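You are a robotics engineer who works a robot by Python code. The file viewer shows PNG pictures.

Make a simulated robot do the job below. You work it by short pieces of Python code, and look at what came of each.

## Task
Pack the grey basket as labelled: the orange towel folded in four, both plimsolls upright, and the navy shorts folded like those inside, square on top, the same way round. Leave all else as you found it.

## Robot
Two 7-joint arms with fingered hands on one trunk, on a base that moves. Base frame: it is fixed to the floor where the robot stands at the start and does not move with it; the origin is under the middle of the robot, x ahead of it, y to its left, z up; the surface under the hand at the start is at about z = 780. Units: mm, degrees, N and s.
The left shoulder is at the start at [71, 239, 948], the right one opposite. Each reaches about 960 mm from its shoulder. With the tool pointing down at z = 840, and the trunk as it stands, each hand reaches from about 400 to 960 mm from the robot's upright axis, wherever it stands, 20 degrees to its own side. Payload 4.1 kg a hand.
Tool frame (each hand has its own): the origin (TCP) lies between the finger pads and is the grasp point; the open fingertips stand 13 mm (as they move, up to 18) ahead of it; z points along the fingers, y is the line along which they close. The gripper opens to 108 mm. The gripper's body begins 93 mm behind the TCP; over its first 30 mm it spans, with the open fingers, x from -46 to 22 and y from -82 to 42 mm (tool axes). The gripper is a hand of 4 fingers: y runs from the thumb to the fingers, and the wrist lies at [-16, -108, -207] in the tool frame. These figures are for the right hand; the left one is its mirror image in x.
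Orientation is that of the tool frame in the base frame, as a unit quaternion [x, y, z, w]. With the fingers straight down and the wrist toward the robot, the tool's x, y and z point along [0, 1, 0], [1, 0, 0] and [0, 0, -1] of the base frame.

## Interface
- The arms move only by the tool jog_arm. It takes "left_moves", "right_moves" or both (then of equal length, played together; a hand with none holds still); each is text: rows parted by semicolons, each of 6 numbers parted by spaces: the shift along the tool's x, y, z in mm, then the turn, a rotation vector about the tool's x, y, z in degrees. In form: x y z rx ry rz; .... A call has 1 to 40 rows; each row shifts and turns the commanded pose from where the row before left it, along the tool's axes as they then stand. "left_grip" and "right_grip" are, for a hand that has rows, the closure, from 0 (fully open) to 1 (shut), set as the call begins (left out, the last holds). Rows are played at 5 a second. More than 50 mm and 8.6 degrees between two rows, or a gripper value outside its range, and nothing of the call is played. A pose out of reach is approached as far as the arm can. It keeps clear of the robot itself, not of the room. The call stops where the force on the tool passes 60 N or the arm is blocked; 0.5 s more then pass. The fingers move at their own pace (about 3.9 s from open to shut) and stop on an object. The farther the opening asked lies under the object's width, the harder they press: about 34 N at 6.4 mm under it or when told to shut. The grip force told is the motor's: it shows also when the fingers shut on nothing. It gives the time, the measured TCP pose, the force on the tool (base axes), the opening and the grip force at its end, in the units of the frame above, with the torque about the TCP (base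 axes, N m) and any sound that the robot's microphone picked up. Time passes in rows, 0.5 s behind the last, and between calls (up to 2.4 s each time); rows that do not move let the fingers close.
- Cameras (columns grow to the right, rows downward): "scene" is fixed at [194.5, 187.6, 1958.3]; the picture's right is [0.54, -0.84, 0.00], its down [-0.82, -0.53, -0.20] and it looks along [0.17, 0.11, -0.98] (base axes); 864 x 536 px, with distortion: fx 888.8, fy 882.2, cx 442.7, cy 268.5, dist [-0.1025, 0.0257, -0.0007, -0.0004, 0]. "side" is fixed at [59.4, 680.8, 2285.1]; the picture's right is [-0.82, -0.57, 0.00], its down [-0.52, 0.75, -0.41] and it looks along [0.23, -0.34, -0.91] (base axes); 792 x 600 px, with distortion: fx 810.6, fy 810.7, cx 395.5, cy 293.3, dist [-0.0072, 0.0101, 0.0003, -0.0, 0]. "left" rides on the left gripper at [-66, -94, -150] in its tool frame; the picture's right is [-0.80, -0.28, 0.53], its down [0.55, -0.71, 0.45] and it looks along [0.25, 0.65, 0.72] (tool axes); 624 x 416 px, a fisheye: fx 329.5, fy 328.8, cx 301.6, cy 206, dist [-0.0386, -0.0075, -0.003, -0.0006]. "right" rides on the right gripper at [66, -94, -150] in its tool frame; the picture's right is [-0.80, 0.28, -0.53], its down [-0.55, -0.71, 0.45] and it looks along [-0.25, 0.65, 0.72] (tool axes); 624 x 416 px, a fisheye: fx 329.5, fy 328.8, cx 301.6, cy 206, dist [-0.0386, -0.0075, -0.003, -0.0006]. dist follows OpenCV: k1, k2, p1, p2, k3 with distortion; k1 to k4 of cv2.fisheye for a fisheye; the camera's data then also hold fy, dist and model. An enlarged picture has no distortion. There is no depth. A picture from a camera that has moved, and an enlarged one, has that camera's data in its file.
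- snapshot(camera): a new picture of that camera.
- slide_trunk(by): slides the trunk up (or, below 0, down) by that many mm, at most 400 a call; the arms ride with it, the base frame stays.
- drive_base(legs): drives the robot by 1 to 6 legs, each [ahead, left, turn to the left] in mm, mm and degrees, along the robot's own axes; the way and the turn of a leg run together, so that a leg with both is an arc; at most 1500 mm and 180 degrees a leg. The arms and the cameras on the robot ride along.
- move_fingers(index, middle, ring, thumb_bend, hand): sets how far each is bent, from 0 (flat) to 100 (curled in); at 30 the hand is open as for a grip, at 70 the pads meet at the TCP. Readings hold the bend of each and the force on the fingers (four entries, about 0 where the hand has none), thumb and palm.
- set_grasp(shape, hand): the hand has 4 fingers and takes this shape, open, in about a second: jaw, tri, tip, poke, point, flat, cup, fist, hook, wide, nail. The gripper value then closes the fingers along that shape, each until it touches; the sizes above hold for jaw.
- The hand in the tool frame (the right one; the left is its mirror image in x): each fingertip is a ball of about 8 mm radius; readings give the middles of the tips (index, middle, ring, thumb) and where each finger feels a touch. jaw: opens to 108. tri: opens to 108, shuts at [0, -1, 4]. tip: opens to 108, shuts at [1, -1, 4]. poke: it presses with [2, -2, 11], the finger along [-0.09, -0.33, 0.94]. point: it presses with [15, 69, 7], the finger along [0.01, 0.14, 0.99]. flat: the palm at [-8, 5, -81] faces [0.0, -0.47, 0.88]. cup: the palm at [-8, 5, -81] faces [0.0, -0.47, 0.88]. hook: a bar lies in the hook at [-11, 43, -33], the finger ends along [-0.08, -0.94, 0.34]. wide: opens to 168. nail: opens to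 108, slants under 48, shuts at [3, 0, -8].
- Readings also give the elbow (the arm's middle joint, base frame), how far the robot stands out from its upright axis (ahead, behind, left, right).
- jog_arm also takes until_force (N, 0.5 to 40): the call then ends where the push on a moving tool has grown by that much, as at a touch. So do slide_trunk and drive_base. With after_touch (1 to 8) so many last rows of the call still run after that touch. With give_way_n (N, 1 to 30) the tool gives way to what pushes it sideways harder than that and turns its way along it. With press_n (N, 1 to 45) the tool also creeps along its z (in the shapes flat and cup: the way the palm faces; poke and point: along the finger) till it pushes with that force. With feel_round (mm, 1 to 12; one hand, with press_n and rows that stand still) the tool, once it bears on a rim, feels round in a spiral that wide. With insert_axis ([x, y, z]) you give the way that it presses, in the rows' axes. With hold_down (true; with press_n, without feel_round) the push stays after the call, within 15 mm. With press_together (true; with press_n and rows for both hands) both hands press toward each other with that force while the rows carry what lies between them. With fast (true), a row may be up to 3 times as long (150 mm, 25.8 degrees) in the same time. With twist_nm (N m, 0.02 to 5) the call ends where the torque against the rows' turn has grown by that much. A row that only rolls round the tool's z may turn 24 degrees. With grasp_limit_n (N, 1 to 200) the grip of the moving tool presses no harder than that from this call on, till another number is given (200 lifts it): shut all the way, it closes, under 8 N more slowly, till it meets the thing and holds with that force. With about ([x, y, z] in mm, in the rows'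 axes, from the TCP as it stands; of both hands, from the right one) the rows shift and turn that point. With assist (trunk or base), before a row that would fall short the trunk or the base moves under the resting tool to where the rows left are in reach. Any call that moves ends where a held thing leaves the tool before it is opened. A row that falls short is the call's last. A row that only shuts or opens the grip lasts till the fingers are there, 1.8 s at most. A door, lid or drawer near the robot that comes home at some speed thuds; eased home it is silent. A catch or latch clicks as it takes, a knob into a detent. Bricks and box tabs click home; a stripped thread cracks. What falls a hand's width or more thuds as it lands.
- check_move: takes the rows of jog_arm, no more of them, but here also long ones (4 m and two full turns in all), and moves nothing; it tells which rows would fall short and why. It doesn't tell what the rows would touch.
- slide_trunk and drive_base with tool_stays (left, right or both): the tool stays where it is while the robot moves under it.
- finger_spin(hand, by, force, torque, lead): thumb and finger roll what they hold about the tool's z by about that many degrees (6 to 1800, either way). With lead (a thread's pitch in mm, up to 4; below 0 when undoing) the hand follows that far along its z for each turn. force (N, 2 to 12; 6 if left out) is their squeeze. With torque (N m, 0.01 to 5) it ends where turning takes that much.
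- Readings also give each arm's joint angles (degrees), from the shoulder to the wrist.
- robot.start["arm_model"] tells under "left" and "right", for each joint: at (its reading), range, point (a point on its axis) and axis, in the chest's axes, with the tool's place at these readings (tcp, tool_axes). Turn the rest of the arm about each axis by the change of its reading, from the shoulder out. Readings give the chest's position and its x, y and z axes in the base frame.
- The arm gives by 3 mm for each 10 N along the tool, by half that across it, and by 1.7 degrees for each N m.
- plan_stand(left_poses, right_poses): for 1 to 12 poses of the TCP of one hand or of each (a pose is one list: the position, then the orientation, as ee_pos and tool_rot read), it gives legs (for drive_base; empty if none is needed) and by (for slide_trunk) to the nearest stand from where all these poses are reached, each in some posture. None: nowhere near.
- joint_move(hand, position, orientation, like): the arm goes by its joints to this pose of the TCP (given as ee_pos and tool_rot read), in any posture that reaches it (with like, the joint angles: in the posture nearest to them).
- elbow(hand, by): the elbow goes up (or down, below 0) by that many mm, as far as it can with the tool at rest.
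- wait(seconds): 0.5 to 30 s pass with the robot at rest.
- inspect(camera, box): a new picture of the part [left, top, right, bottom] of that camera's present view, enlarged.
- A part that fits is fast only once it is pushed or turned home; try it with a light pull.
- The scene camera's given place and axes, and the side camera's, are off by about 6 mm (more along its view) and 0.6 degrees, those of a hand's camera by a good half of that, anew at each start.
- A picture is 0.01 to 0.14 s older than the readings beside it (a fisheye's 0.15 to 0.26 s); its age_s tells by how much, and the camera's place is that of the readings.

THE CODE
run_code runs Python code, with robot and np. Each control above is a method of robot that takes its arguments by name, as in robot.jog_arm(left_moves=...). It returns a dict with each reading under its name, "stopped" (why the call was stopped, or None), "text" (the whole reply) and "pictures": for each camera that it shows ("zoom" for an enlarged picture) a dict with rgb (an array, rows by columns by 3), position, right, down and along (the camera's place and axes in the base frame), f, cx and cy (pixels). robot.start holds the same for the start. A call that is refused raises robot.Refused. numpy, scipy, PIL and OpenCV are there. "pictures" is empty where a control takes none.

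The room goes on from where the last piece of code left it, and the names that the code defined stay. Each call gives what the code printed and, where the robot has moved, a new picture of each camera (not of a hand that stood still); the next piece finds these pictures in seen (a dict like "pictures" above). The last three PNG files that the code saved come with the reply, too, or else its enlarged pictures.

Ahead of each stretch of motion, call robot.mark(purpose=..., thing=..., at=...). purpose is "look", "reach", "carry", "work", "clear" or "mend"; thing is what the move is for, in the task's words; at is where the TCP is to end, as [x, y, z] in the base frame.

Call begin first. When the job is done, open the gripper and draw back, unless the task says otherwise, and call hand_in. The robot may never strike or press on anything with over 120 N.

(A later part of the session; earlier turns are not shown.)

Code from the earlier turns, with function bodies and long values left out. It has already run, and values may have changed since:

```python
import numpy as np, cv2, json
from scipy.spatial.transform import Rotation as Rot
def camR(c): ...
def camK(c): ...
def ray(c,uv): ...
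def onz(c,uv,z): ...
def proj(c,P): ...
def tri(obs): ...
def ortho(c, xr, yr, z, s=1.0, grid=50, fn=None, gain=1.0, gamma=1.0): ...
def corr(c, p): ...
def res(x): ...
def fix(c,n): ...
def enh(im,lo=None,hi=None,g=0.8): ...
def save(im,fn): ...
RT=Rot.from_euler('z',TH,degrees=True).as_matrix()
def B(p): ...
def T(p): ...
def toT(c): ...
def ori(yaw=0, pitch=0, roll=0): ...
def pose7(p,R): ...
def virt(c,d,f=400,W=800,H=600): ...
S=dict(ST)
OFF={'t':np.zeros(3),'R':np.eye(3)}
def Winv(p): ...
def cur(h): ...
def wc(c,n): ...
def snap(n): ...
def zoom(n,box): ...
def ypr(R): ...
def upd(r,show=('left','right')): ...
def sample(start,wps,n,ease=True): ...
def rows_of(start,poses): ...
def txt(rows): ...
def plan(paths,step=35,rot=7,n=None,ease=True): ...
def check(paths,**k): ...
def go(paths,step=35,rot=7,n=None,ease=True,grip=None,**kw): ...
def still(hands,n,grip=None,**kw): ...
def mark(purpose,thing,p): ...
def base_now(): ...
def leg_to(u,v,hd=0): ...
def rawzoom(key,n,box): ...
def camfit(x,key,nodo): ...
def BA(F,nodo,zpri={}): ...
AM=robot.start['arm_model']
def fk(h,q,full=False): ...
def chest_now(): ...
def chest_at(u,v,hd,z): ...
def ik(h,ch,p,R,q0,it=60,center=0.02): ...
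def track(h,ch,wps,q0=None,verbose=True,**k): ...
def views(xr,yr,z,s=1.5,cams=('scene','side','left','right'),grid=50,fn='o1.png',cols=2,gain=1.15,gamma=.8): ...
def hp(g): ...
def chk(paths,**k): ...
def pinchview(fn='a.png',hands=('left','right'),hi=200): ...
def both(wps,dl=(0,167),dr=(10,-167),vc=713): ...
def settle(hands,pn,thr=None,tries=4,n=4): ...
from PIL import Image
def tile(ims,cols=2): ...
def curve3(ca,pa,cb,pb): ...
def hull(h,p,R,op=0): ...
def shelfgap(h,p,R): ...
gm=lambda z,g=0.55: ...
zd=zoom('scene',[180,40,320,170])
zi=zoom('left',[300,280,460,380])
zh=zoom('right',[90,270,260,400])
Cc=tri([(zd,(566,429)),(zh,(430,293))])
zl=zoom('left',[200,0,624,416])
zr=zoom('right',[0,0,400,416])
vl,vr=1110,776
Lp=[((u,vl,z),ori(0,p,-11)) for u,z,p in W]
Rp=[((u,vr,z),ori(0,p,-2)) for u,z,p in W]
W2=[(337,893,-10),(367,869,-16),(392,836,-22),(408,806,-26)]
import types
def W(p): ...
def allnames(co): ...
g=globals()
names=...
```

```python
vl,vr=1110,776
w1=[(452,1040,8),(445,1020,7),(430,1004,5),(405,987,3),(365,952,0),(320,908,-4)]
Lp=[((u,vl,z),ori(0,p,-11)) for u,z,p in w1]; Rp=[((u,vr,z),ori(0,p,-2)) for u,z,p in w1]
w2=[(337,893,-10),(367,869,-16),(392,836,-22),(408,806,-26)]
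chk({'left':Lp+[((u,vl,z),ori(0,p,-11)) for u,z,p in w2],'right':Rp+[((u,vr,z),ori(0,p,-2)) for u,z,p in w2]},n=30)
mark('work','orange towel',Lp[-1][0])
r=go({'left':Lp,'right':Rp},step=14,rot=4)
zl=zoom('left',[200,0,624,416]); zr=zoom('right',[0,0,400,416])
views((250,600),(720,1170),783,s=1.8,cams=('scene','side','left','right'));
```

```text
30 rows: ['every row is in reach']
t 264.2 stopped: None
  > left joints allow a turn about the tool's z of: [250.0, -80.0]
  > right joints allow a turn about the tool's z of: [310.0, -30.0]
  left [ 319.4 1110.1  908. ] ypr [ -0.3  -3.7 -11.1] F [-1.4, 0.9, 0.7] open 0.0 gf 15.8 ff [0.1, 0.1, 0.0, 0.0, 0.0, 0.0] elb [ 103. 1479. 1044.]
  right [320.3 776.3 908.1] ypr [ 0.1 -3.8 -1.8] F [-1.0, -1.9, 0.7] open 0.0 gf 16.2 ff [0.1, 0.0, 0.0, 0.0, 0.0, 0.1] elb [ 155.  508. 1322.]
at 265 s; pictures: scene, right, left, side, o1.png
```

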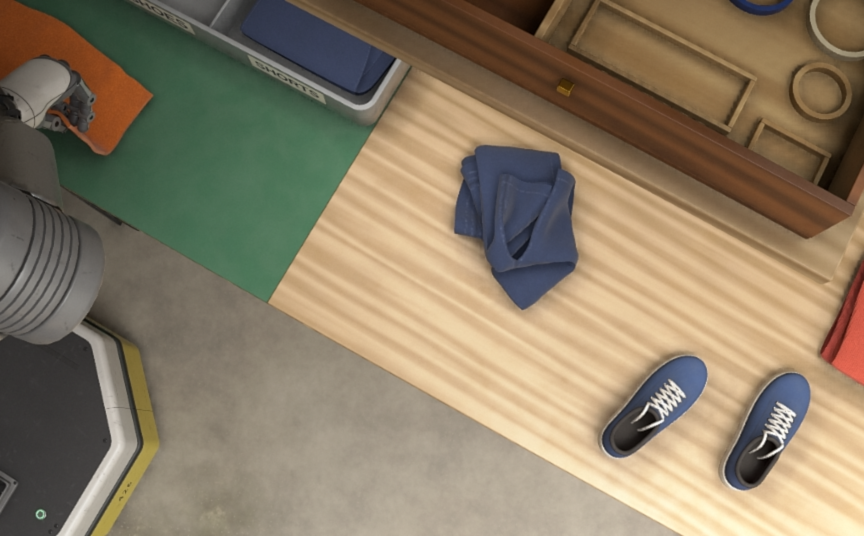

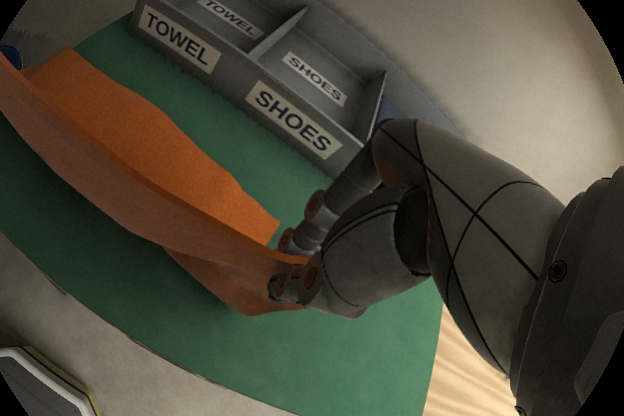

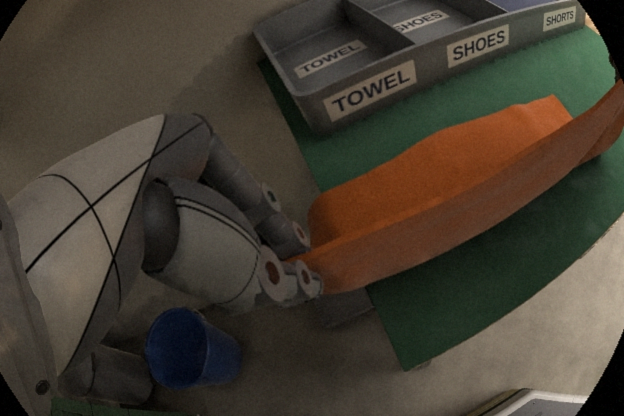

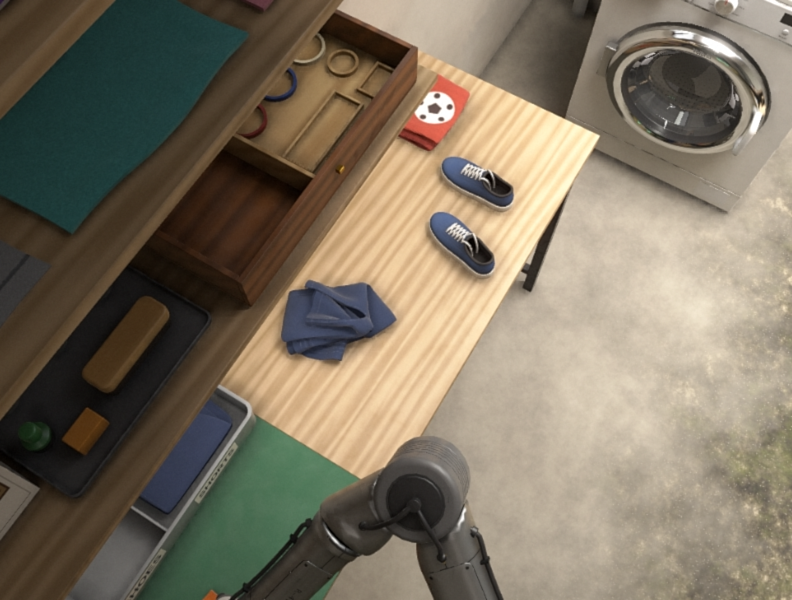

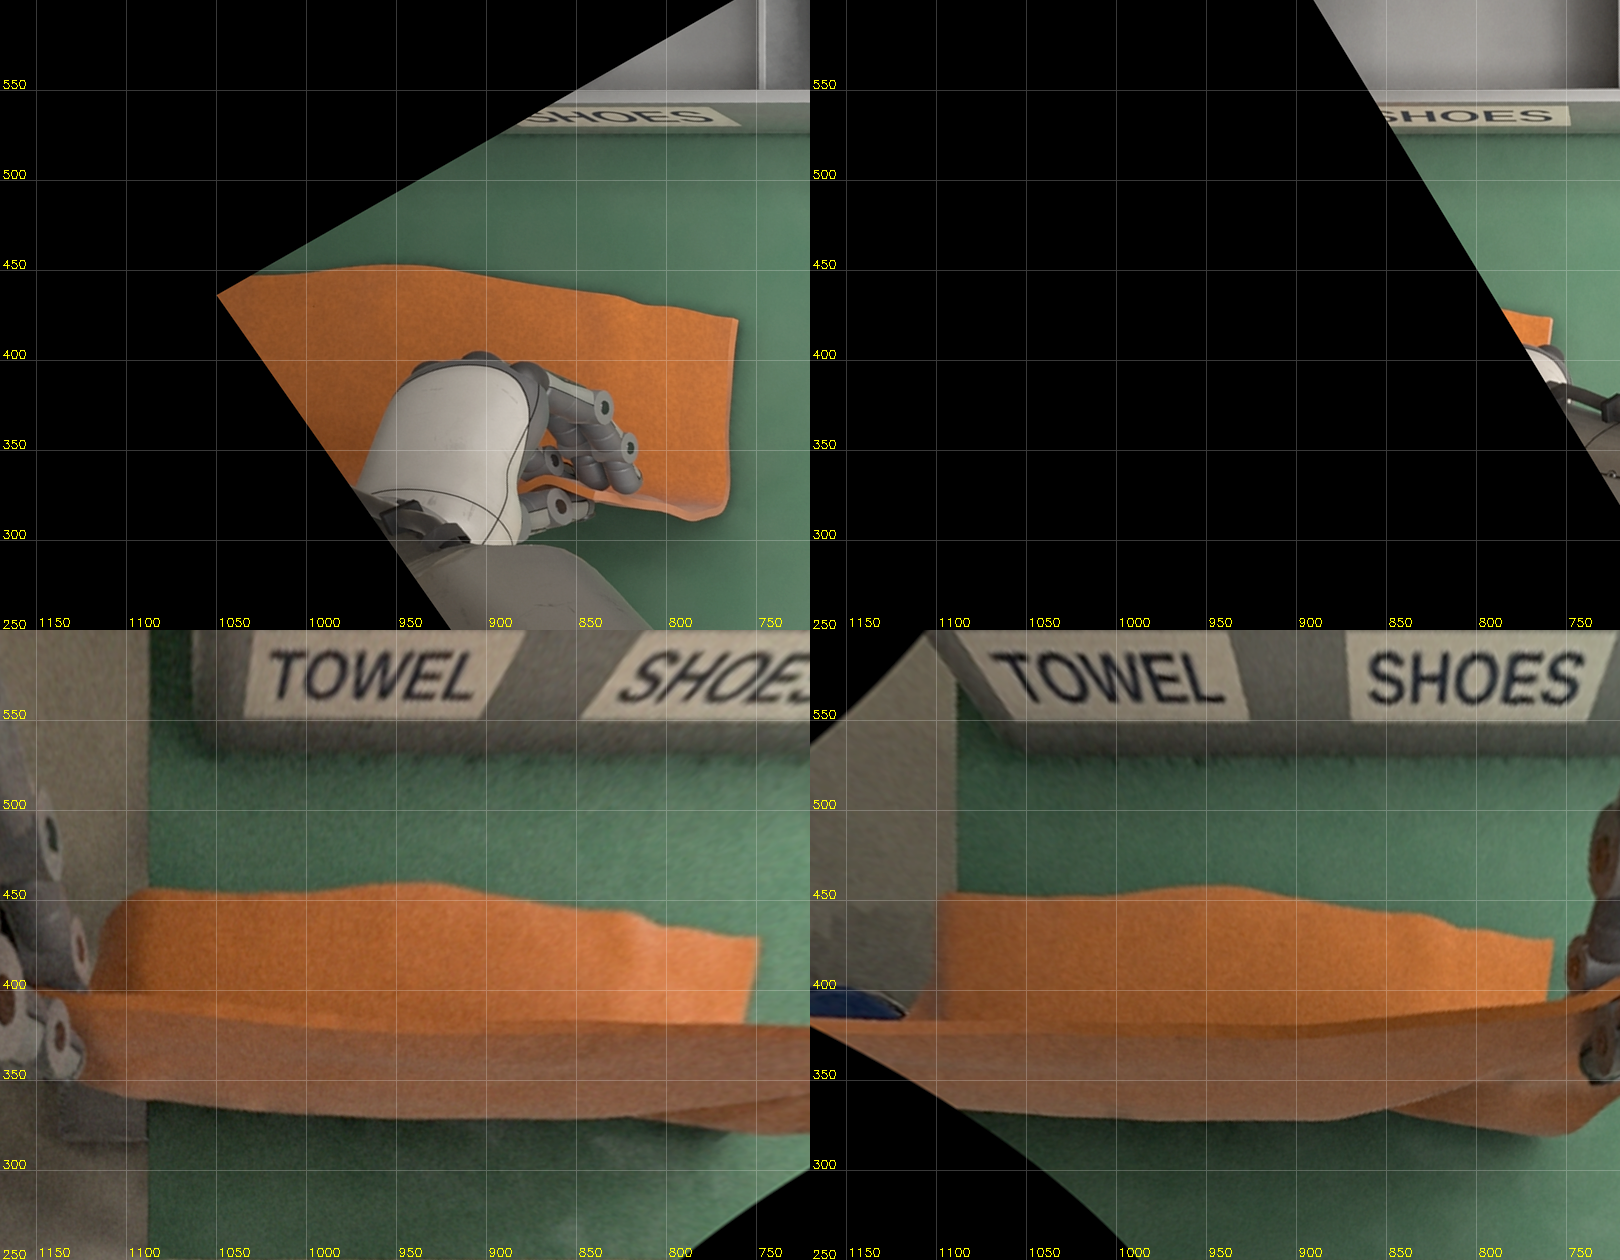

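```python
zi=zoom('left',[270,150,400,300]); zh=zoom('right',[0,20,130,150])
Image.fromarray(tile([gm(zi,.55),gm(zh,.6)])).save('all2.png')
print(zi['position'],zh['position'])
```

```text
[ 237.3 1075.4 1070.1] [ 236.5  846.2 1065. ]
at 265 s; pictures: all2.png
```

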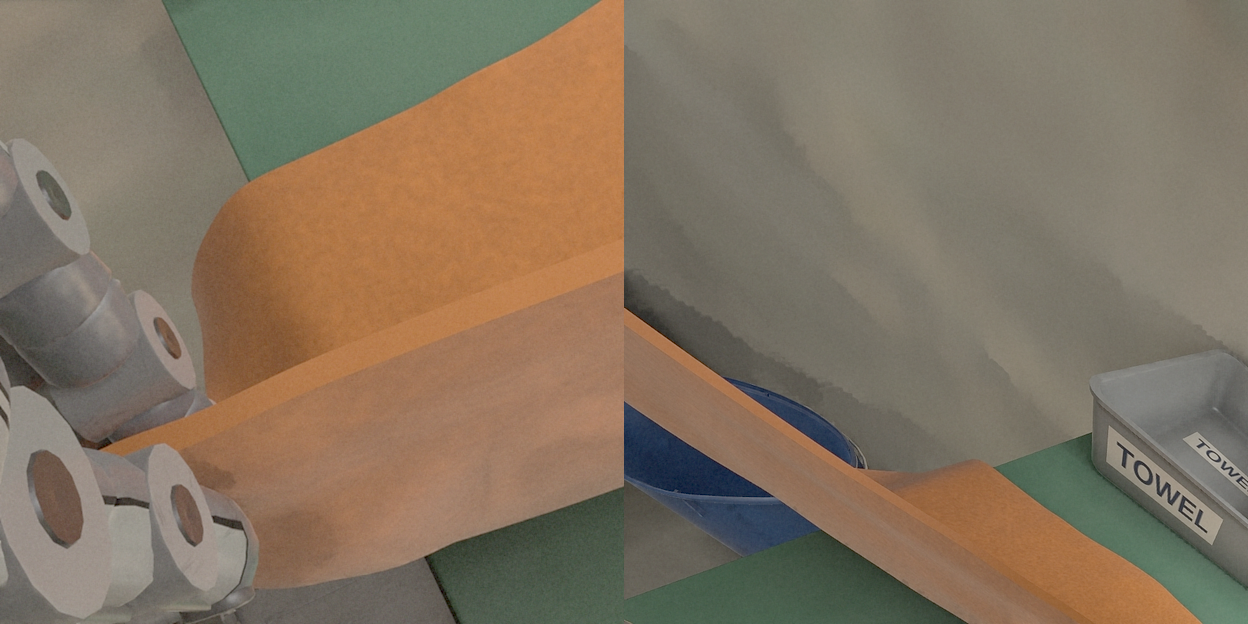

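```python
def onax(c,uv,ax,val):
    o=np.array(c['position'],float); p=onz(c,uv,o[2]-100); d=p-o
    return o+d*(val-o[ax])/d[ax]
for px in [(250,182),(225,205),(205,235),(194,270),(195,298)]:
    print(px,onax(zi,px,0,453),onax(zi,px,0,448))
```

```text
(250, 182) [ 453.  1086.8  785.3] [ 448.  1086.5  791.9]
(225, 205) [ 453.  1096.1  781.1] [ 448.  1095.6  787.8]
(205, 235) [ 453.  1105.4  772.7] [ 448.  1104.8  779.6]
(194, 270) [ 453.  1113.9  759.6] [ 448.  1113.   766.8]
(195, 298) [ 453.  1118.7  746.1] [ 448.  1117.7  753.6]
at 265 s; pictures: none, as the robot has not moved
```

```python
wr=[(335,777,895,-9),(358,779,873,-15),(382,781,842,-21),(397,782,807,-26)]
wl=[(345,1112,897,-9),(378,1114,876,-15),(411,1116,843,-21),(430,1117,807,-26)]
Lp=[((u,v,z),ori(-4,p,-11)) for u,v,z,p in wl]; Rp=[((u,v,z),ori(-4,p,-2)) for u,v,z,p in wr]
chk({'left':Lp,'right':Rp})
mark('work','orange towel',Lp[-1][0])
r=go({'left':Lp,'right':Rp},step=14,rot=4)
views((250,600),(720,1170),787,s=1.8,cams=('scene','side','left','right'));
```

```text
6 rows: ['every row is in reach']
t 268.2 stopped: None
  > left joints allow a turn about the tool's z of: [110.0, -120.0]
  > right joints allow a turn about the tool's z of: [120.0, -30.0]
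  left [ 429.9 1117.2  806.8] ypr [ -3.7 -26.2 -11. ] F [-1.2, 0.2, -0.7] open 0.0 gf 15.5 ff [0.0, 0.0, 0.0, 0.0, 0.0, 0.0] elb [ 168. 1407. 1027.]
  right [396.4 782.1 806.6] ypr [ -3.8 -26.2  -2.1] F [-0.1, -0.2, 0.1] open 0.0 gf 15.5 ff [0.0, 0.0, 0.1, 0.0, 0.0, 0.1] elb [ 219.  552. 1226.]
at 268 s; pictures: scene, right, left, side, o1.png
```

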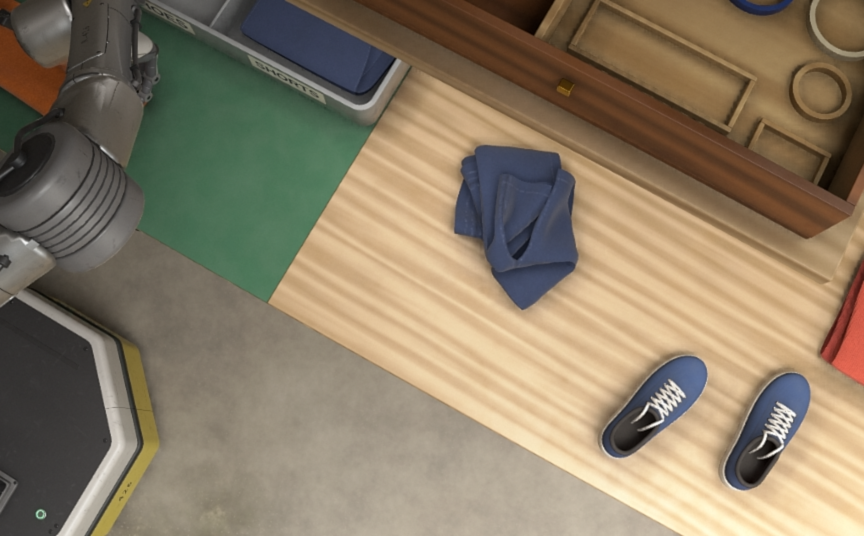

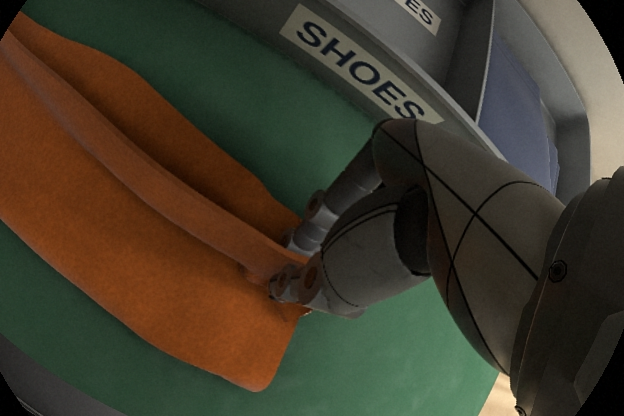

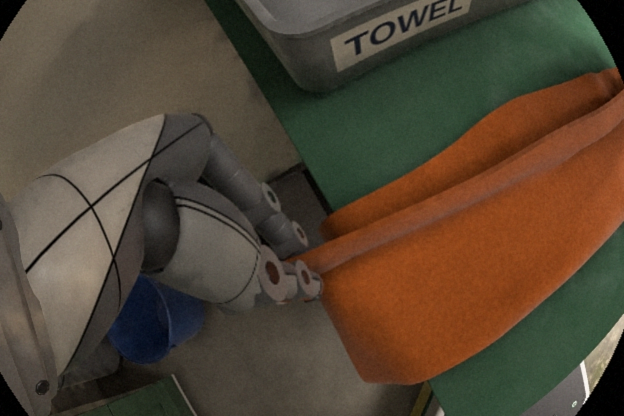

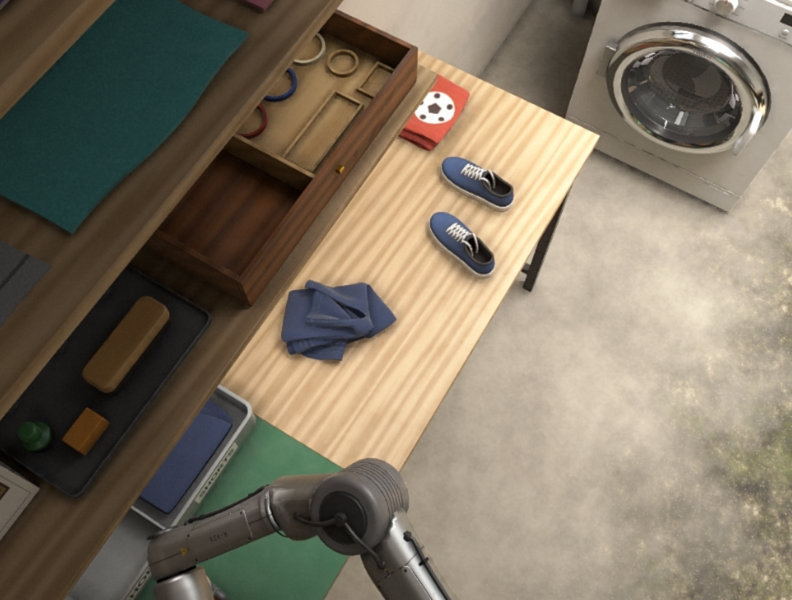

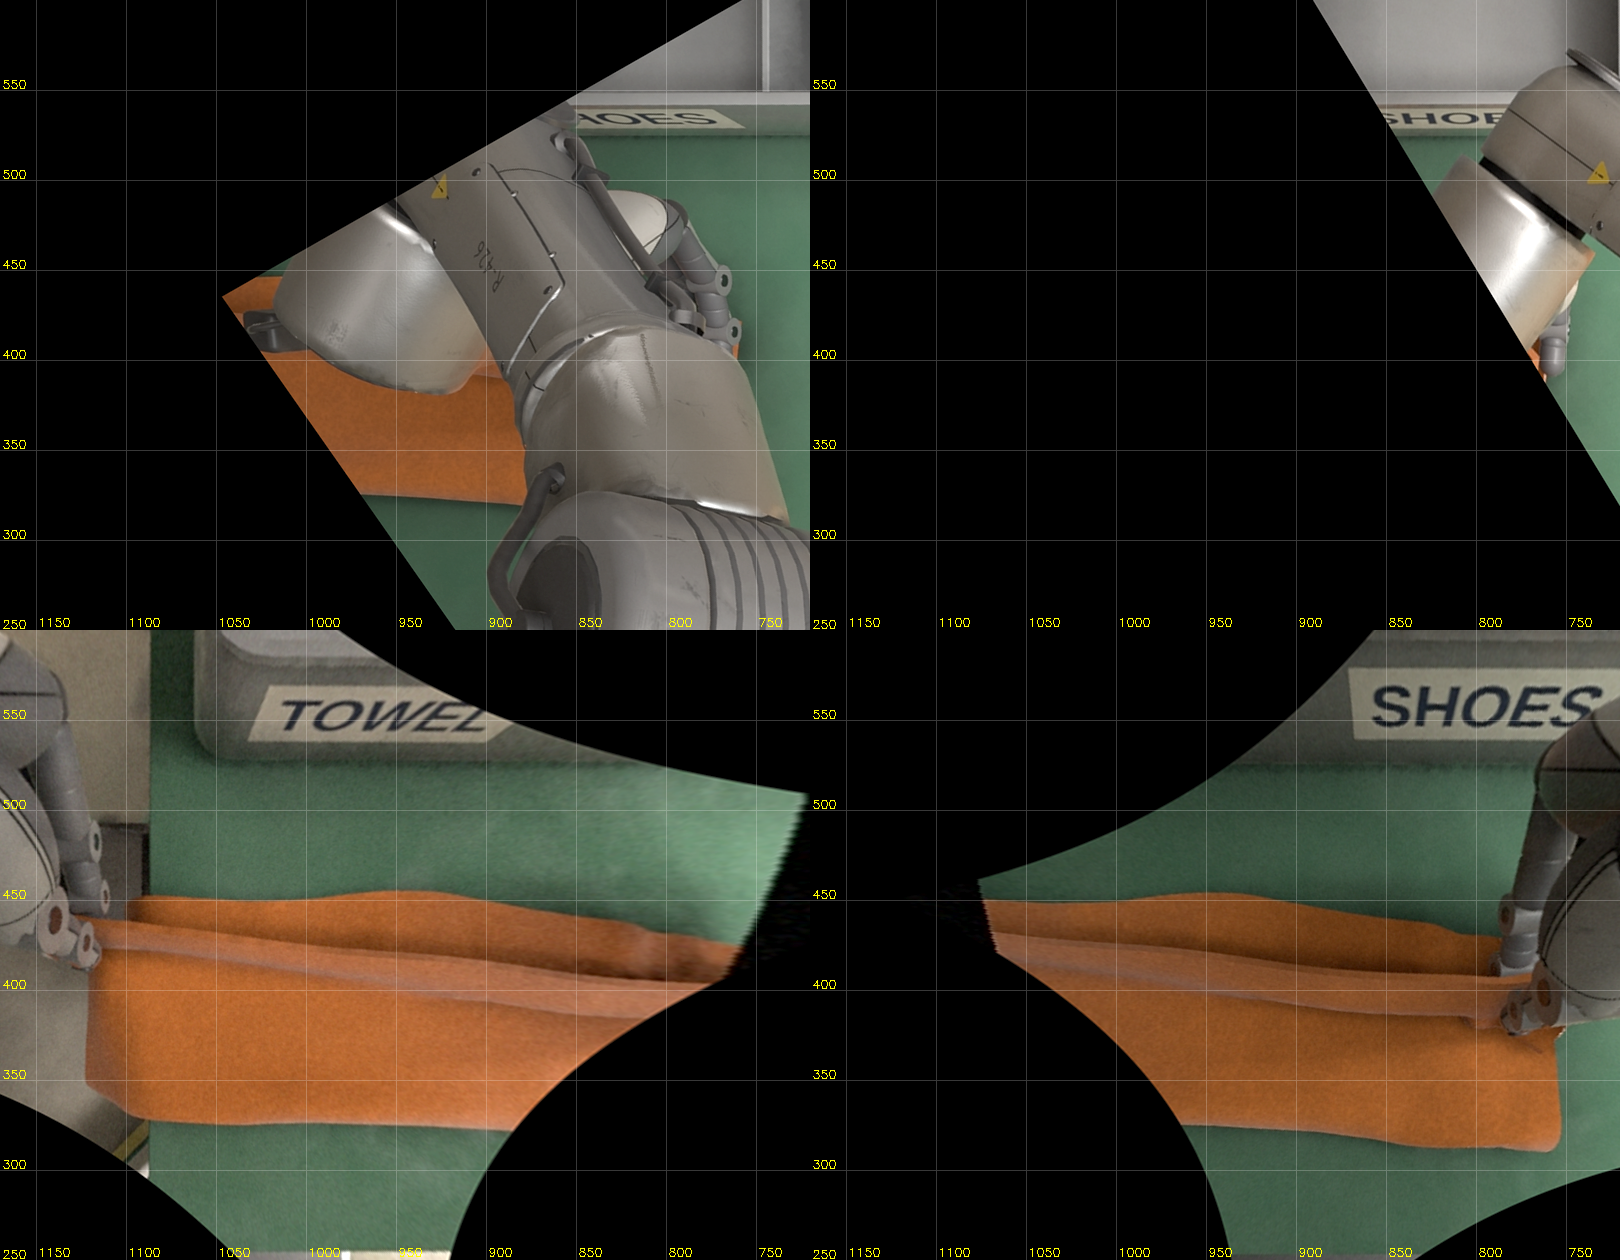

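```python
mark('clear','orange towel',(440,1150,880))
r=still(['left','right'],4,grip=0.66)
Lp=[((442,1119,820),ori(-4,-24,-11)),((448,1135,850),ori(-15,-15,-8)),((440,1165,880),ori(-35,0,0))]
Rp=[((409,782,820),ori(-4,-24,-2)),((418,778,850),ori(0,-15,0)),((415,760,900),ori(10,0,0))]
chk({'left':Lp,'right':Rp})
r=go({'left':Lp,'right':Rp},step=14,rot=5)
views((250,600),(720,1170),788,s=1.8,cams=('scene','side','left','right'));
```

```text
t 270.5 stopped: None
  > left joints allow a turn about the tool's z of: [110.0, -120.0]
  > right joints allow a turn about the tool's z of: [120.0, -30.0]
  left [ 429.6 1117.3  807. ] ypr [ -3.7 -26.1 -10.9] F [-0.9, 1.7, -0.7] open 37.5 gf 0.0 ff [0.0, 0.0, 0.0, 0.0, 0.0, 0.0] elb [ 168. 1407. 1027.]
  right [395.9 781.3 806.9] ypr [ -3.8 -26.2  -2.1] F [-1.4, -3.1, 1.3] open 36.1 gf 0.1 ff [0.1, 0.0, 0.0, 0.0, 0.1, 0.1] elb [ 218.  552. 1226.]
9 rows: ['every row is in reach']
t 273.5 stopped: None
  > left joints allow a turn about the tool's z of: [190.0, -140.0]
  > right joints allow a turn about the tool's z of: [330.0, -10.0]
  left [ 440.4 1165.3  879.2] ypr [-35.   -0.2  -0.1] F [0.1, 0.2, -0.2] open 37.5 gf 0.0 ff [0.1, 0.0, 0.0, 0.1, 0.1, 0.0] elb [ 110. 1477. 1059.]
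  right [415.8 759.8 899.6] ypr [ 9.8 -0.1 -0.1] F [0.1, -2.3, 0.4] open 35.8 gf 0.1 ff [0.0, 0.0, 0.1, 0.1, 0.0, 0.1] elb [ 158.  494. 1294.]
at 274 s; pictures: scene, right, left, side, o1.png
```

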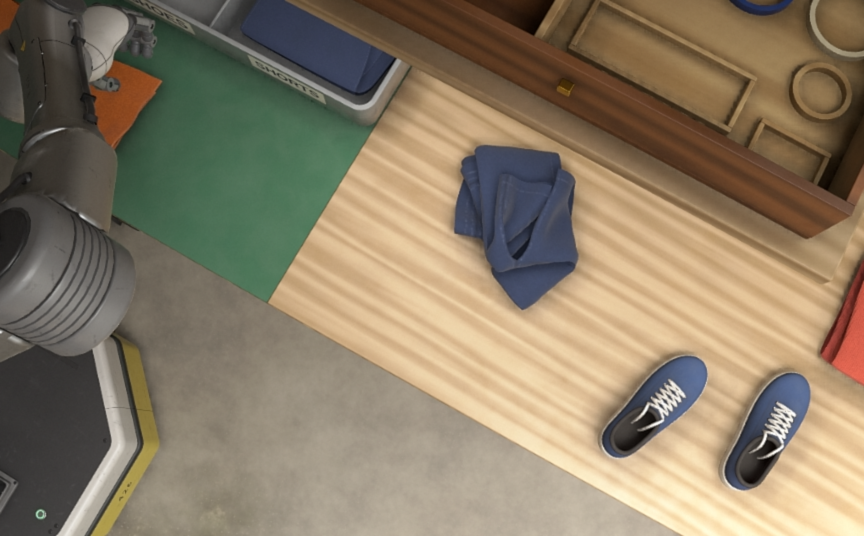

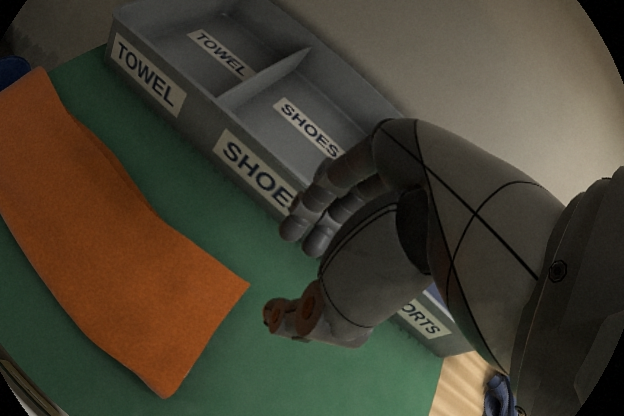

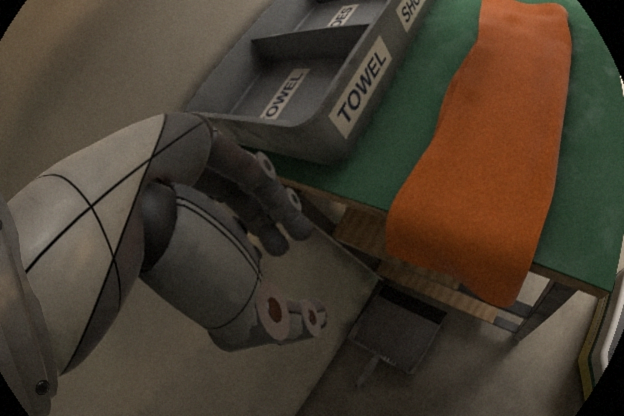

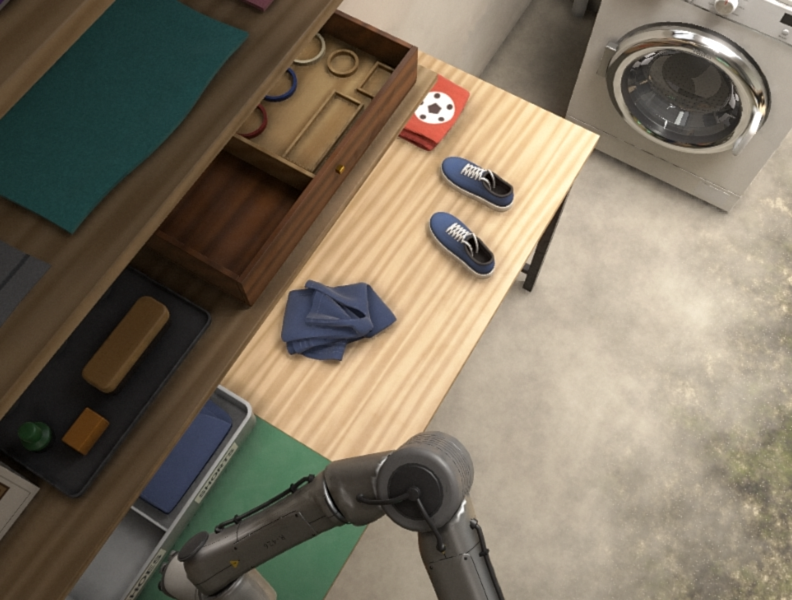

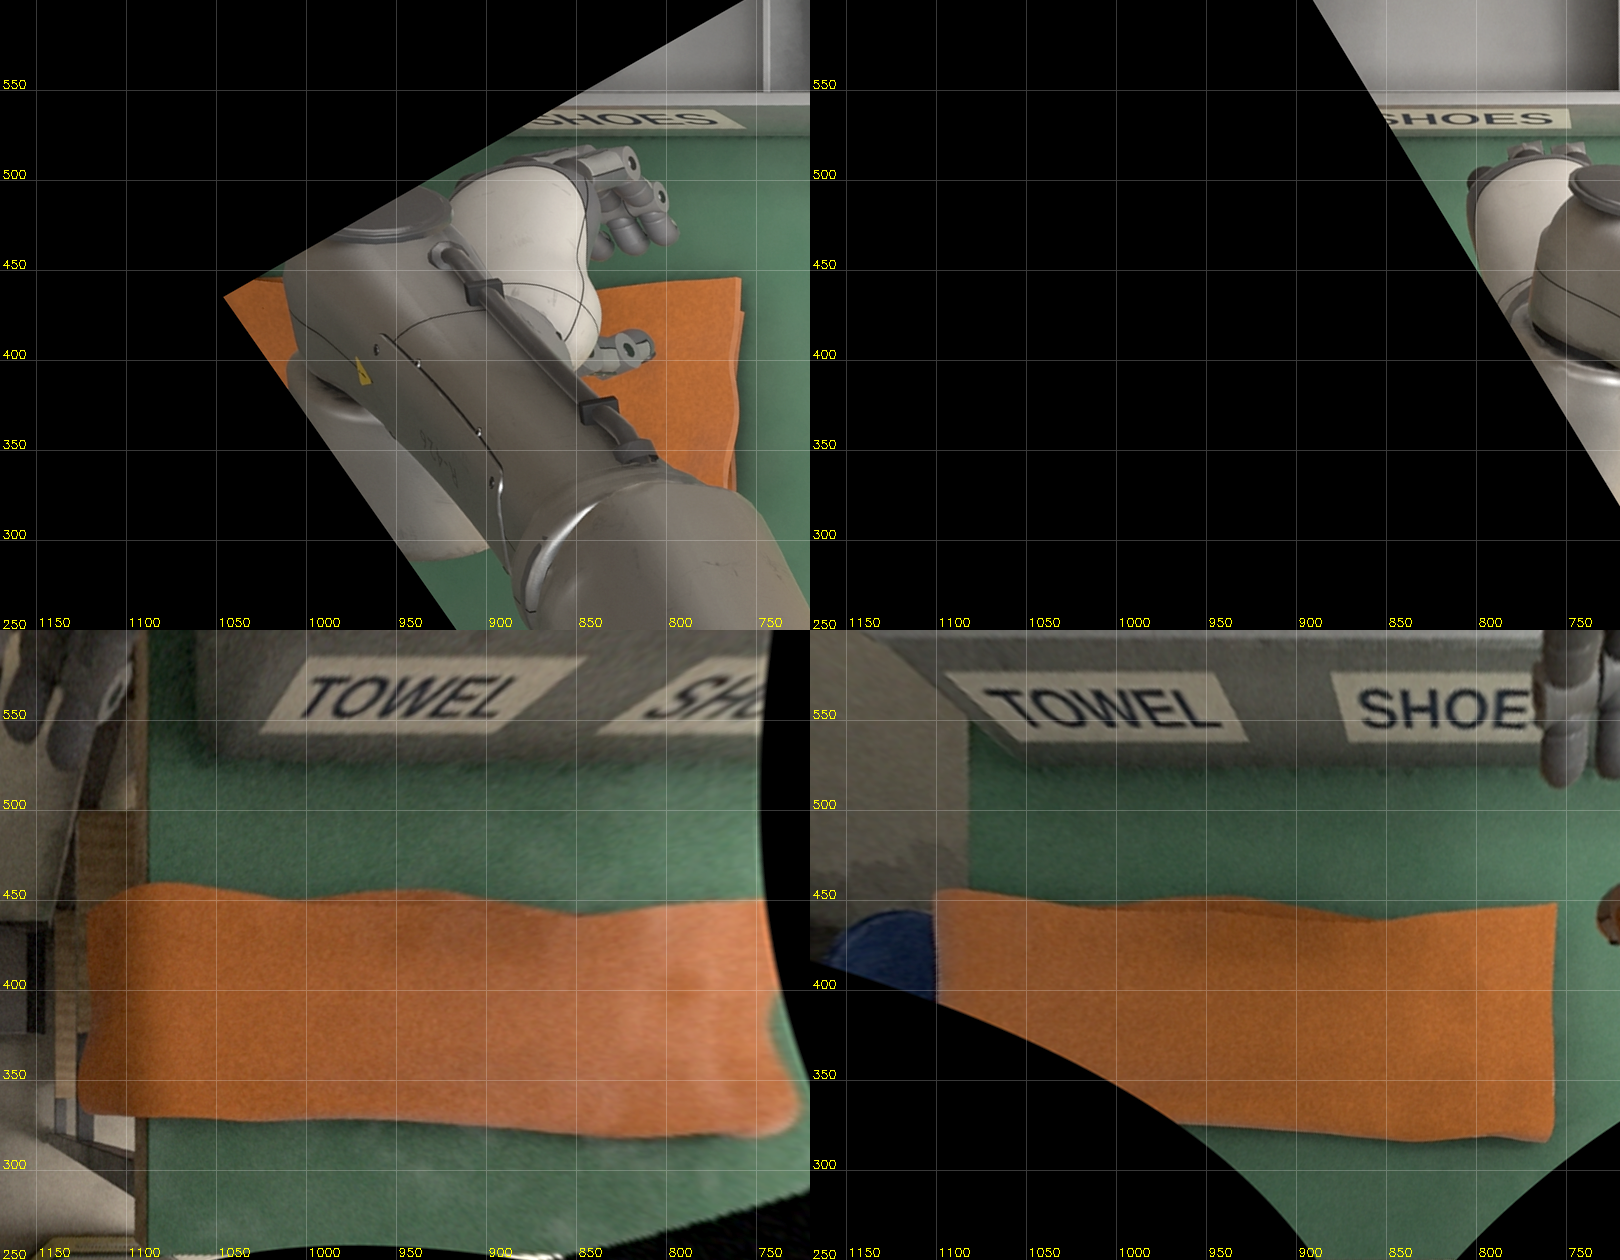

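```python
ch=chest_now(); print(ch)
q0=np.array(S['right_joint angles']); print(q0, S['left_joint angles'])
print(fk('right',q0))
print(ik('right',ch,np.array((376,782,880.)),ori(90,9,0),np.array([55,50,-25,110,110,-70,0.])))
print(AM['right'].keys() if isinstance(AM['right'],dict) else type(AM['right']))
out=fk('right',q0,True); print(type(out),len(out)); print(out)
```

```text
(array([-207.6,  948.8, 1128.9]), array([[ 1., -0.,  0.],
       [ 0.,  1.,  0.],
       [-0., -0.,  1.]]))
[ 105.8   63.2 -113.4  106.1 -112.1   40.1 -110.4] [51.9, 62.8, -52.3, 115.7, 61.7, -59.8, 29.0]
(array([ 621.8, -191.6, -225.2]), array([[-0.2,  1. ,  0. ],
       [ 1. ,  0.2,  0. ],
       [-0. ,  0. , -1. ]]))
(array([ 43.9,  52.1, -31.1, 108.5,  99.8, -74.2, -38.5]), np.float64(6.620656587784002e-13), array([[-140.7,  781.1, 1128.9],
       [-125.6,  709.3, 1134.4],
       [ -60.2,  626.6, 1088.8],
       [ 118.2,  450. ,  989.8],
       [ 206.7,  509.5, 1017.5],
       [ 392.3,  642.6, 1067.4],
       [ 392.3,  682.2, 1029.3]]), np.float64(35.541651971497515))
dict_keys(['at', 'range', 'point', 'axis', 'slides', 'tcp', 'tool_axes'])
<class 'tuple'> 4
(array([ 621.8, -191.6, -225.2]), array([[-0.2,  1. ,  0. ],
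       [ 1. ,  0.2,  0. ],
       [-0. ,  0. , -1. ]]), array([[  66.7, -167.8,    0.2],
       [  87.6, -233.3,   26.5],
       [ 164.2, -305.9,   71.8],
       [ 366.4, -458. ,  165.6],
       [ 449.2, -398. ,  124.3],
       [ 516.6, -225.9,  -18.9],
       [ 549.5, -220.3,  -62.6]]), array([[-0. , -1. ,  0.3],
       [ 0.3, -0.3, -0.9],
       [ 0.7, -0.6,  0.4],
       [ 0. ,  0.5,  0.8],
       [ 0.5,  0.7, -0.5],
       [-0.8,  0.2, -0.6],
       [ 0.6,  0.1, -0.8]]))
at 274 s; pictures: none, as the robot has not moved
```

```python
def fkw(h,ch,q):
    p,R,J,_=fk(h,q,True); return ch[0]+ch[1]@p, ch[1]@R, ch[0]+J@ch[1].T
def boxd(c,lo,hi):
    d=np.maximum(np.maximum(np.array(lo)-c,c-np.array(hi)),0); return np.linalg.norm(d)
OBS={'table':((248,-520,750),(791,1088,781)),'basket':((521,461,781),(790,1075,858)),'shelf':((448,-25,1303),(791,1300,1500)),'wall':((791,-2000,0),(900,3000,3000))}
def gaps(h,p,R,op=0,J=None):
    P=hull(h,p,R,op)
    if J is not None:
        for t in np.linspace(0,1,6): P.append((J[3]*(1-t)+J[5]*t,60 if t>0 else 75))
    return {k:round(min(boxd(c,*b)-r for c,r in P)) for k,b in OBS.items()}
qt=np.array([43.9,52.1,-31.1,108.5,99.8,-74.2,-38.5])
for tz in (880,):
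    qt=ik('right',ch,np.array((376,782,tz)),ori(90,9,0),qt)[0]
    for t in np.linspace(0,1,11):
        p,R,J=fkw('right',ch,q0+(qt-q0)*t); print(round(t,1),p,np.round(R[:,2],2),gaps('right',p,R,36,J),J[3])
```

```text
0.0 [413.4 757.8 901. ] [ 0. -0. -1.] {'table': 107, 'basket': 79, 'shelf': 171, 'wall': 313} [ 160.   491.3 1292.9]
0.1 [367.4 882.  932.5] [-0.2  0.5 -0.8] {'table': 123, 'basket': 118, 'shelf': 171, 'wall': 356} [ 170.8  489.3 1264.9]
0.2 [ 355.6  970.3 1014.3] [-0.2  0.9 -0.4] {'table': 188, 'basket': 165, 'shelf': 149, 'wall': 365} [ 178.6  486.5 1235.5]
0.3 [ 386.1 1003.8 1110.6] [-0.1  1.   0.1] {'table': 253, 'basket': 213, 'shelf': 92, 'wall': 345} [ 183.1  483.1 1205.3]
0.4 [ 449.6  982.  1181.3] [0.2 0.9 0.5] {'table': 309, 'basket': 255, 'shelf': 67, 'wall': 304} [ 184.4  479.1 1174.4]
0.5 [ 522.9  922.  1197.7] [0.6 0.6 0.5] {'table': 293, 'basket': 254, 'shelf': 71, 'wall': 243} [ 182.2  474.6 1143.1]
0.6 [ 577.1  851.1 1154.1] [0.9 0.2 0.3] {'table': 264, 'basket': 225, 'shelf': 90, 'wall': 196} [ 176.5  469.6 1112. ]
0.7 [ 590.   795.2 1068.3] [ 1.  -0.  -0.1] {'table': 236, 'basket': 167, 'shelf': 98, 'wall': 187} [ 167.3  464.3 1081.1]
0.8 [553.6 768.7 973.7] [ 0.8 -0.1 -0.6] {'table': 168, 'basket': 91, 'shelf': 119, 'wall': 214} [ 154.5  458.8 1051. ]
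0.9 [475.9 769.7 904. ] [ 0.5 -0.  -0.9] {'table': 106, 'basket': 51, 'shelf': 149, 'wall': 282} [ 138.2  453.3 1022. ]
1.0 [376. 782. 880.] [-0.   0.2 -1. ] {'table': 82, 'basket': 111, 'shelf': 180, 'wall': 337} [118.5 447.8 994.3]
at 274 s; pictures: none, as the robot has not moved
```

```python
Lp=[((415,1215,860),ori(-65,30,0)),((388,1250,820),ori(-90,60,0))]
seq=Lp+[((388,1150,775),ori(-90,72,0)),((388,1112,775),ori(-90,72,0)),((388,1100,900),ori(-80,45,0)),((420,1000,1020),ori(-30,30,0)),((600,983,1050),ori(0,30,0)),((740,983,975),ori(0,30,0)),((600,983,840),ori(0,30,0))]
chk({'left':seq},n=40); track('left',ch,seq)
Rp=[((330,745,985),ori(15,0,0))]
chk({'left':Lp,'right':Rp})
sq=[((376,782,800),ori(90,9,0)),((376,810,800),ori(90,9,0)),((380,860,900),ori(90,5,0)),((385,950,950),ori(90,0,0)),((388,1040,890),ori(90,-10,0)),((390,1080,820),ori(90,-20,0)),((390,1130,850),ori(90,10,0))]
track('right',ch,sq,q0=qt)
```

```text
40 rows: ['every row is in reach']
    [ 415 1215  860] q [ 30.  66. -28. 103. 119. -43. -52.] err 0.0 mg 41 elb [  24. 1515. 1010.]
    [ 388 1250  820] q [ 31.  42.  -5.  57. 138. -99. -87.] err 0.0 mg 16 elb [  78. 1419.  910.]
    [ 388 1150  775] q [  30.   27.    1.   52.  134. -100.  -92.] err 0.0 mg 15 elb [  86. 1340.  855.]
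    [ 388 1112  775] q [ 28.  23.   3.  58. 130. -96. -90.] err 0.0 mg 19 elb [  78. 1317.  838.]
    [ 388 1100  900] q [ 25.  39.  -6. 105. 111. -66. -52.] err 0.0 mg 39 elb [  47. 1408.  875.]
    [ 420 1000 1020] q [ 41.  27. -29. 130.  22. -81.  34.] err 0.0 mg 14 elb [ 144. 1310.  893.]
    [ 600  983 1050] q [ 60.  15. -34.  89.  -1. -80.  49.] err 0.0 mg 35 elb [ 222. 1199.  971.]
    [740 983 975] q [ 71.   9. -39.  44.   1. -47.  54.] err 0.0 mg 32 elb [ 244. 1139. 1029.]
    [600 983 840] q [ 44.  13. -42.  78. -16. -60.  62.] err 0.0 mg 36 elb [ 157. 1210.  877.]
15 rows: ['every row is in reach']
    [376 782 800] q [ 40.  50. -36. 105.  96. -69. -45.] err 0.0 mg 39 elb [105. 456. 960.]
    [376 810 800] q [ 41.  48. -38. 105.  94. -68. -42.] err 0.0 mg 39 elb [116. 469. 957.]
    [380 860 900] q [ 54.  47. -41. 110.  94. -72. -27.] err 0.0 mg 34 elb [ 167.  492. 1012.]
    [385 950 950] q [ 67.  38. -48. 106.  90. -75. -15.] err 0.0 mg 38 elb [ 224.  564. 1058.]
    [ 388 1040  890] q [ 74.  25. -61.  94.  82. -74. -10.] err 0.0 mg 41 elb [ 253.  664. 1064.]
    [ 390 1080  820] q [ 77.  14. -70.  81.  79. -74. -11.] err 0.0 mg 37 elb [ 254.  741. 1058.]
    [ 390 1130  850] q [ 67.  18. -60.  89.  80. -54. -17.] err 0.0 mg 41 elb [ 237.  690. 1003.]
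at 274 s; pictures: scene, side
```

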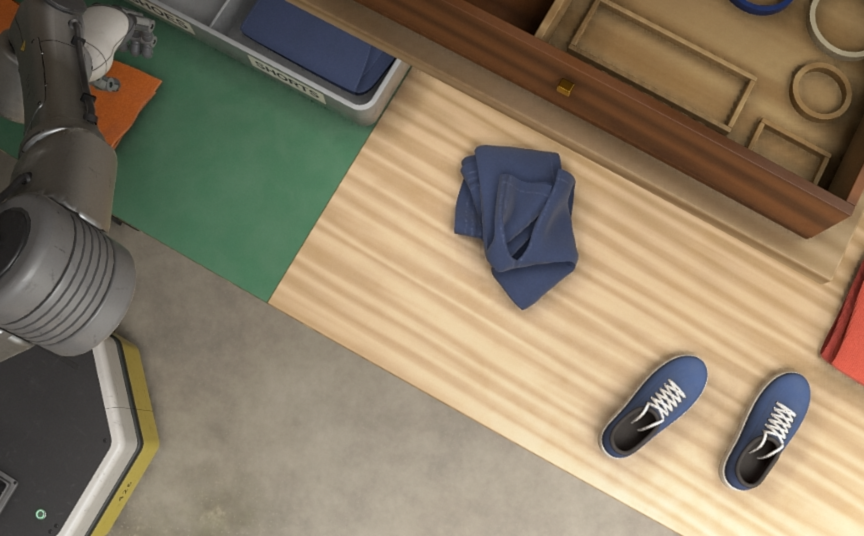

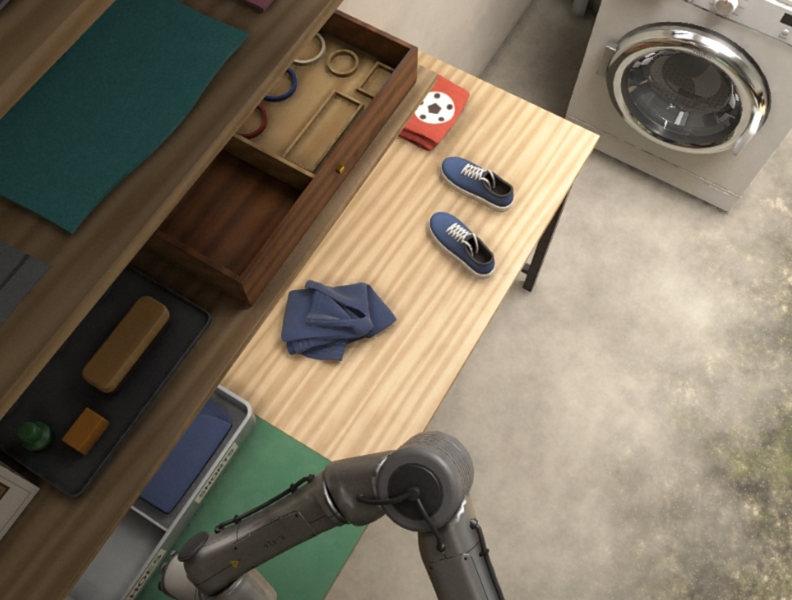

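```python
def tobase(p,R): return [float(x) for x in Winv(np.array(p,float))],[float(x) for x in Rot.from_matrix(RT@OFF['R'].T@R).as_quat()]
print(tobase(*cur('right')),S['right_ee_pos'],S['right_tool_rot'])
assert np.allclose(tobase(*cur('right'))[0],S['right_ee_pos'],atol=0.1)
mark('reach','orange towel',(376,782,800))
Lp=[((415,1215,865),ori(-65,28,0)),((388,1245,830),ori(-90,55,0))]
r=go({'left':Lp,'right':Rp},rot=7,grip={'left':0.25,'right':0.54})
tp=np.array((360,782,940.)); qt=ik('right',chest_now(),tp,ori(90,9,0),qt)[0]
pb,qb=tobase(tp,ori(90,9,0))
try:
    r=upd(robot.joint_move(hand='right',position=pb,orientation=qb,like=[float(x) for x in qt]))
except robot.Refused as e: print('refused',e)
print(S['right_joint angles'])
```

```text
([371.2, 757.8, 899.6], [0.6248166432188754, 0.7807708773663067, -0.0009997066291502006, 0.0]) [371.2, 757.8, 899.6] [0.625, 0.781, -0.001, 0.0]
t 277.5 stopped: None
  > left joints allow a turn about the tool's z of: [90.0, -90.0]
  > right joints allow a turn about the tool's z of: [320.0, -20.0]
  left [ 388.1 1244.   830.2] ypr [-90.1  54.8  -0.2] F [0.5, 4.1, 1.8] open 81.5 gf 0.1 ff [0.1, 0.0, 0.1, 0.1, 0.1, 0.0] elb [  69. 1448.  935.]
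  right [329.2 745.1 984.4] ypr [15.1  0.2 -0.1] F [1.2, -2.2, -1.6] open 46.5 gf 0.1 ff [0.1, 0.0, 0.0, 0.0, 0.1, 0.1] elb [  75.  441. 1335.]
t 282.0 stopped: None
  left [ 388.3 1244.   830.1] ypr [-90.1  54.8  -0.2] F [-0.3, 4.2, 1.5] open 81.5 gf 0.0 ff [0.0, 0.1, 0.0, 0.0, 0.0, 0.0] elb [  69. 1450.  938.]
  right [360.3 782.1 940.4] ypr [89.9  9.1  0.1] F [0.2, -2.9, -0.4] open 46.8 gf 0.1 ff [0.0, 0.1, 0.0, 0.0, 0.0, 0.1] elb [ 118.  435. 1028.]
[47.6, 56.8, -29.1, 113.4, 105.1, -74.8, -32.9]
at 282 s; pictures: scene, right, left, side
```

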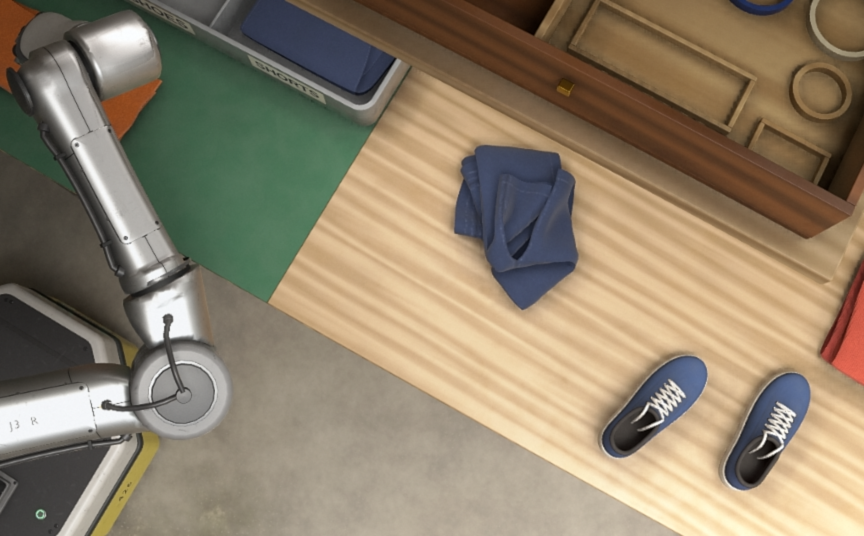

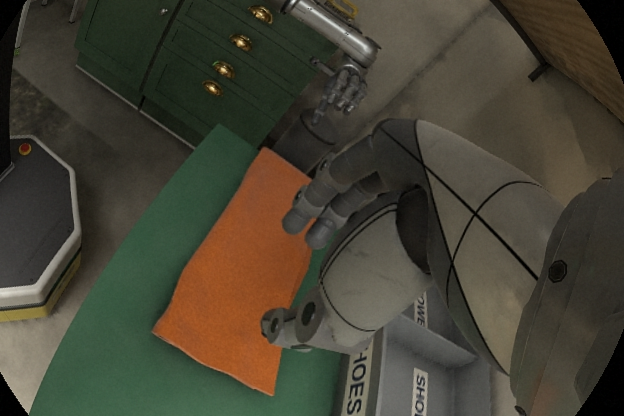

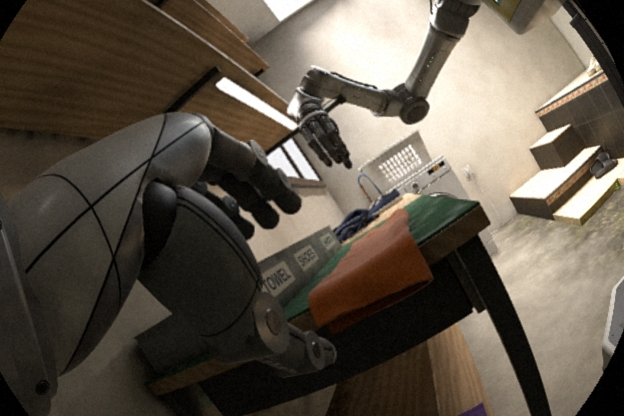

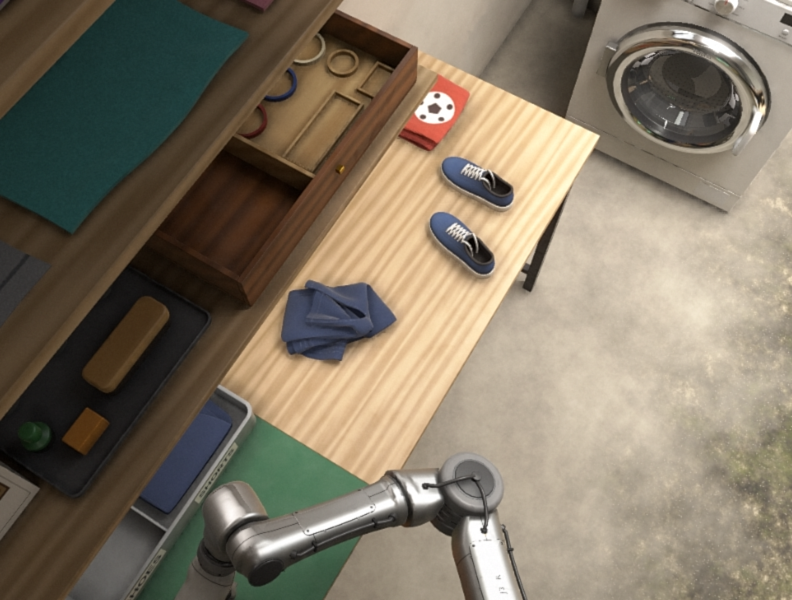

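```python
zr=zoom('right',[120,240,320,416]); zl=zoom('left',[290,200,450,360])
a=ortho(zr,(290,480),(720,860),785,s=4,grid=20,fn='o1.png',gain=1.2,gamma=0.7)
Image.fromarray(tile([gm(zr,.7),gm(zl,.5)])).save('all2.png')
print(S['right_fingertips'])
```

```text
[[8.3, 32.5, 4.8], [-9.4, 32.1, 3.3], [-27.5, 33.1, -0.1], [-2.2, -32.6, 2.5]]
at 282 s; pictures: o1.png, all2.png
```

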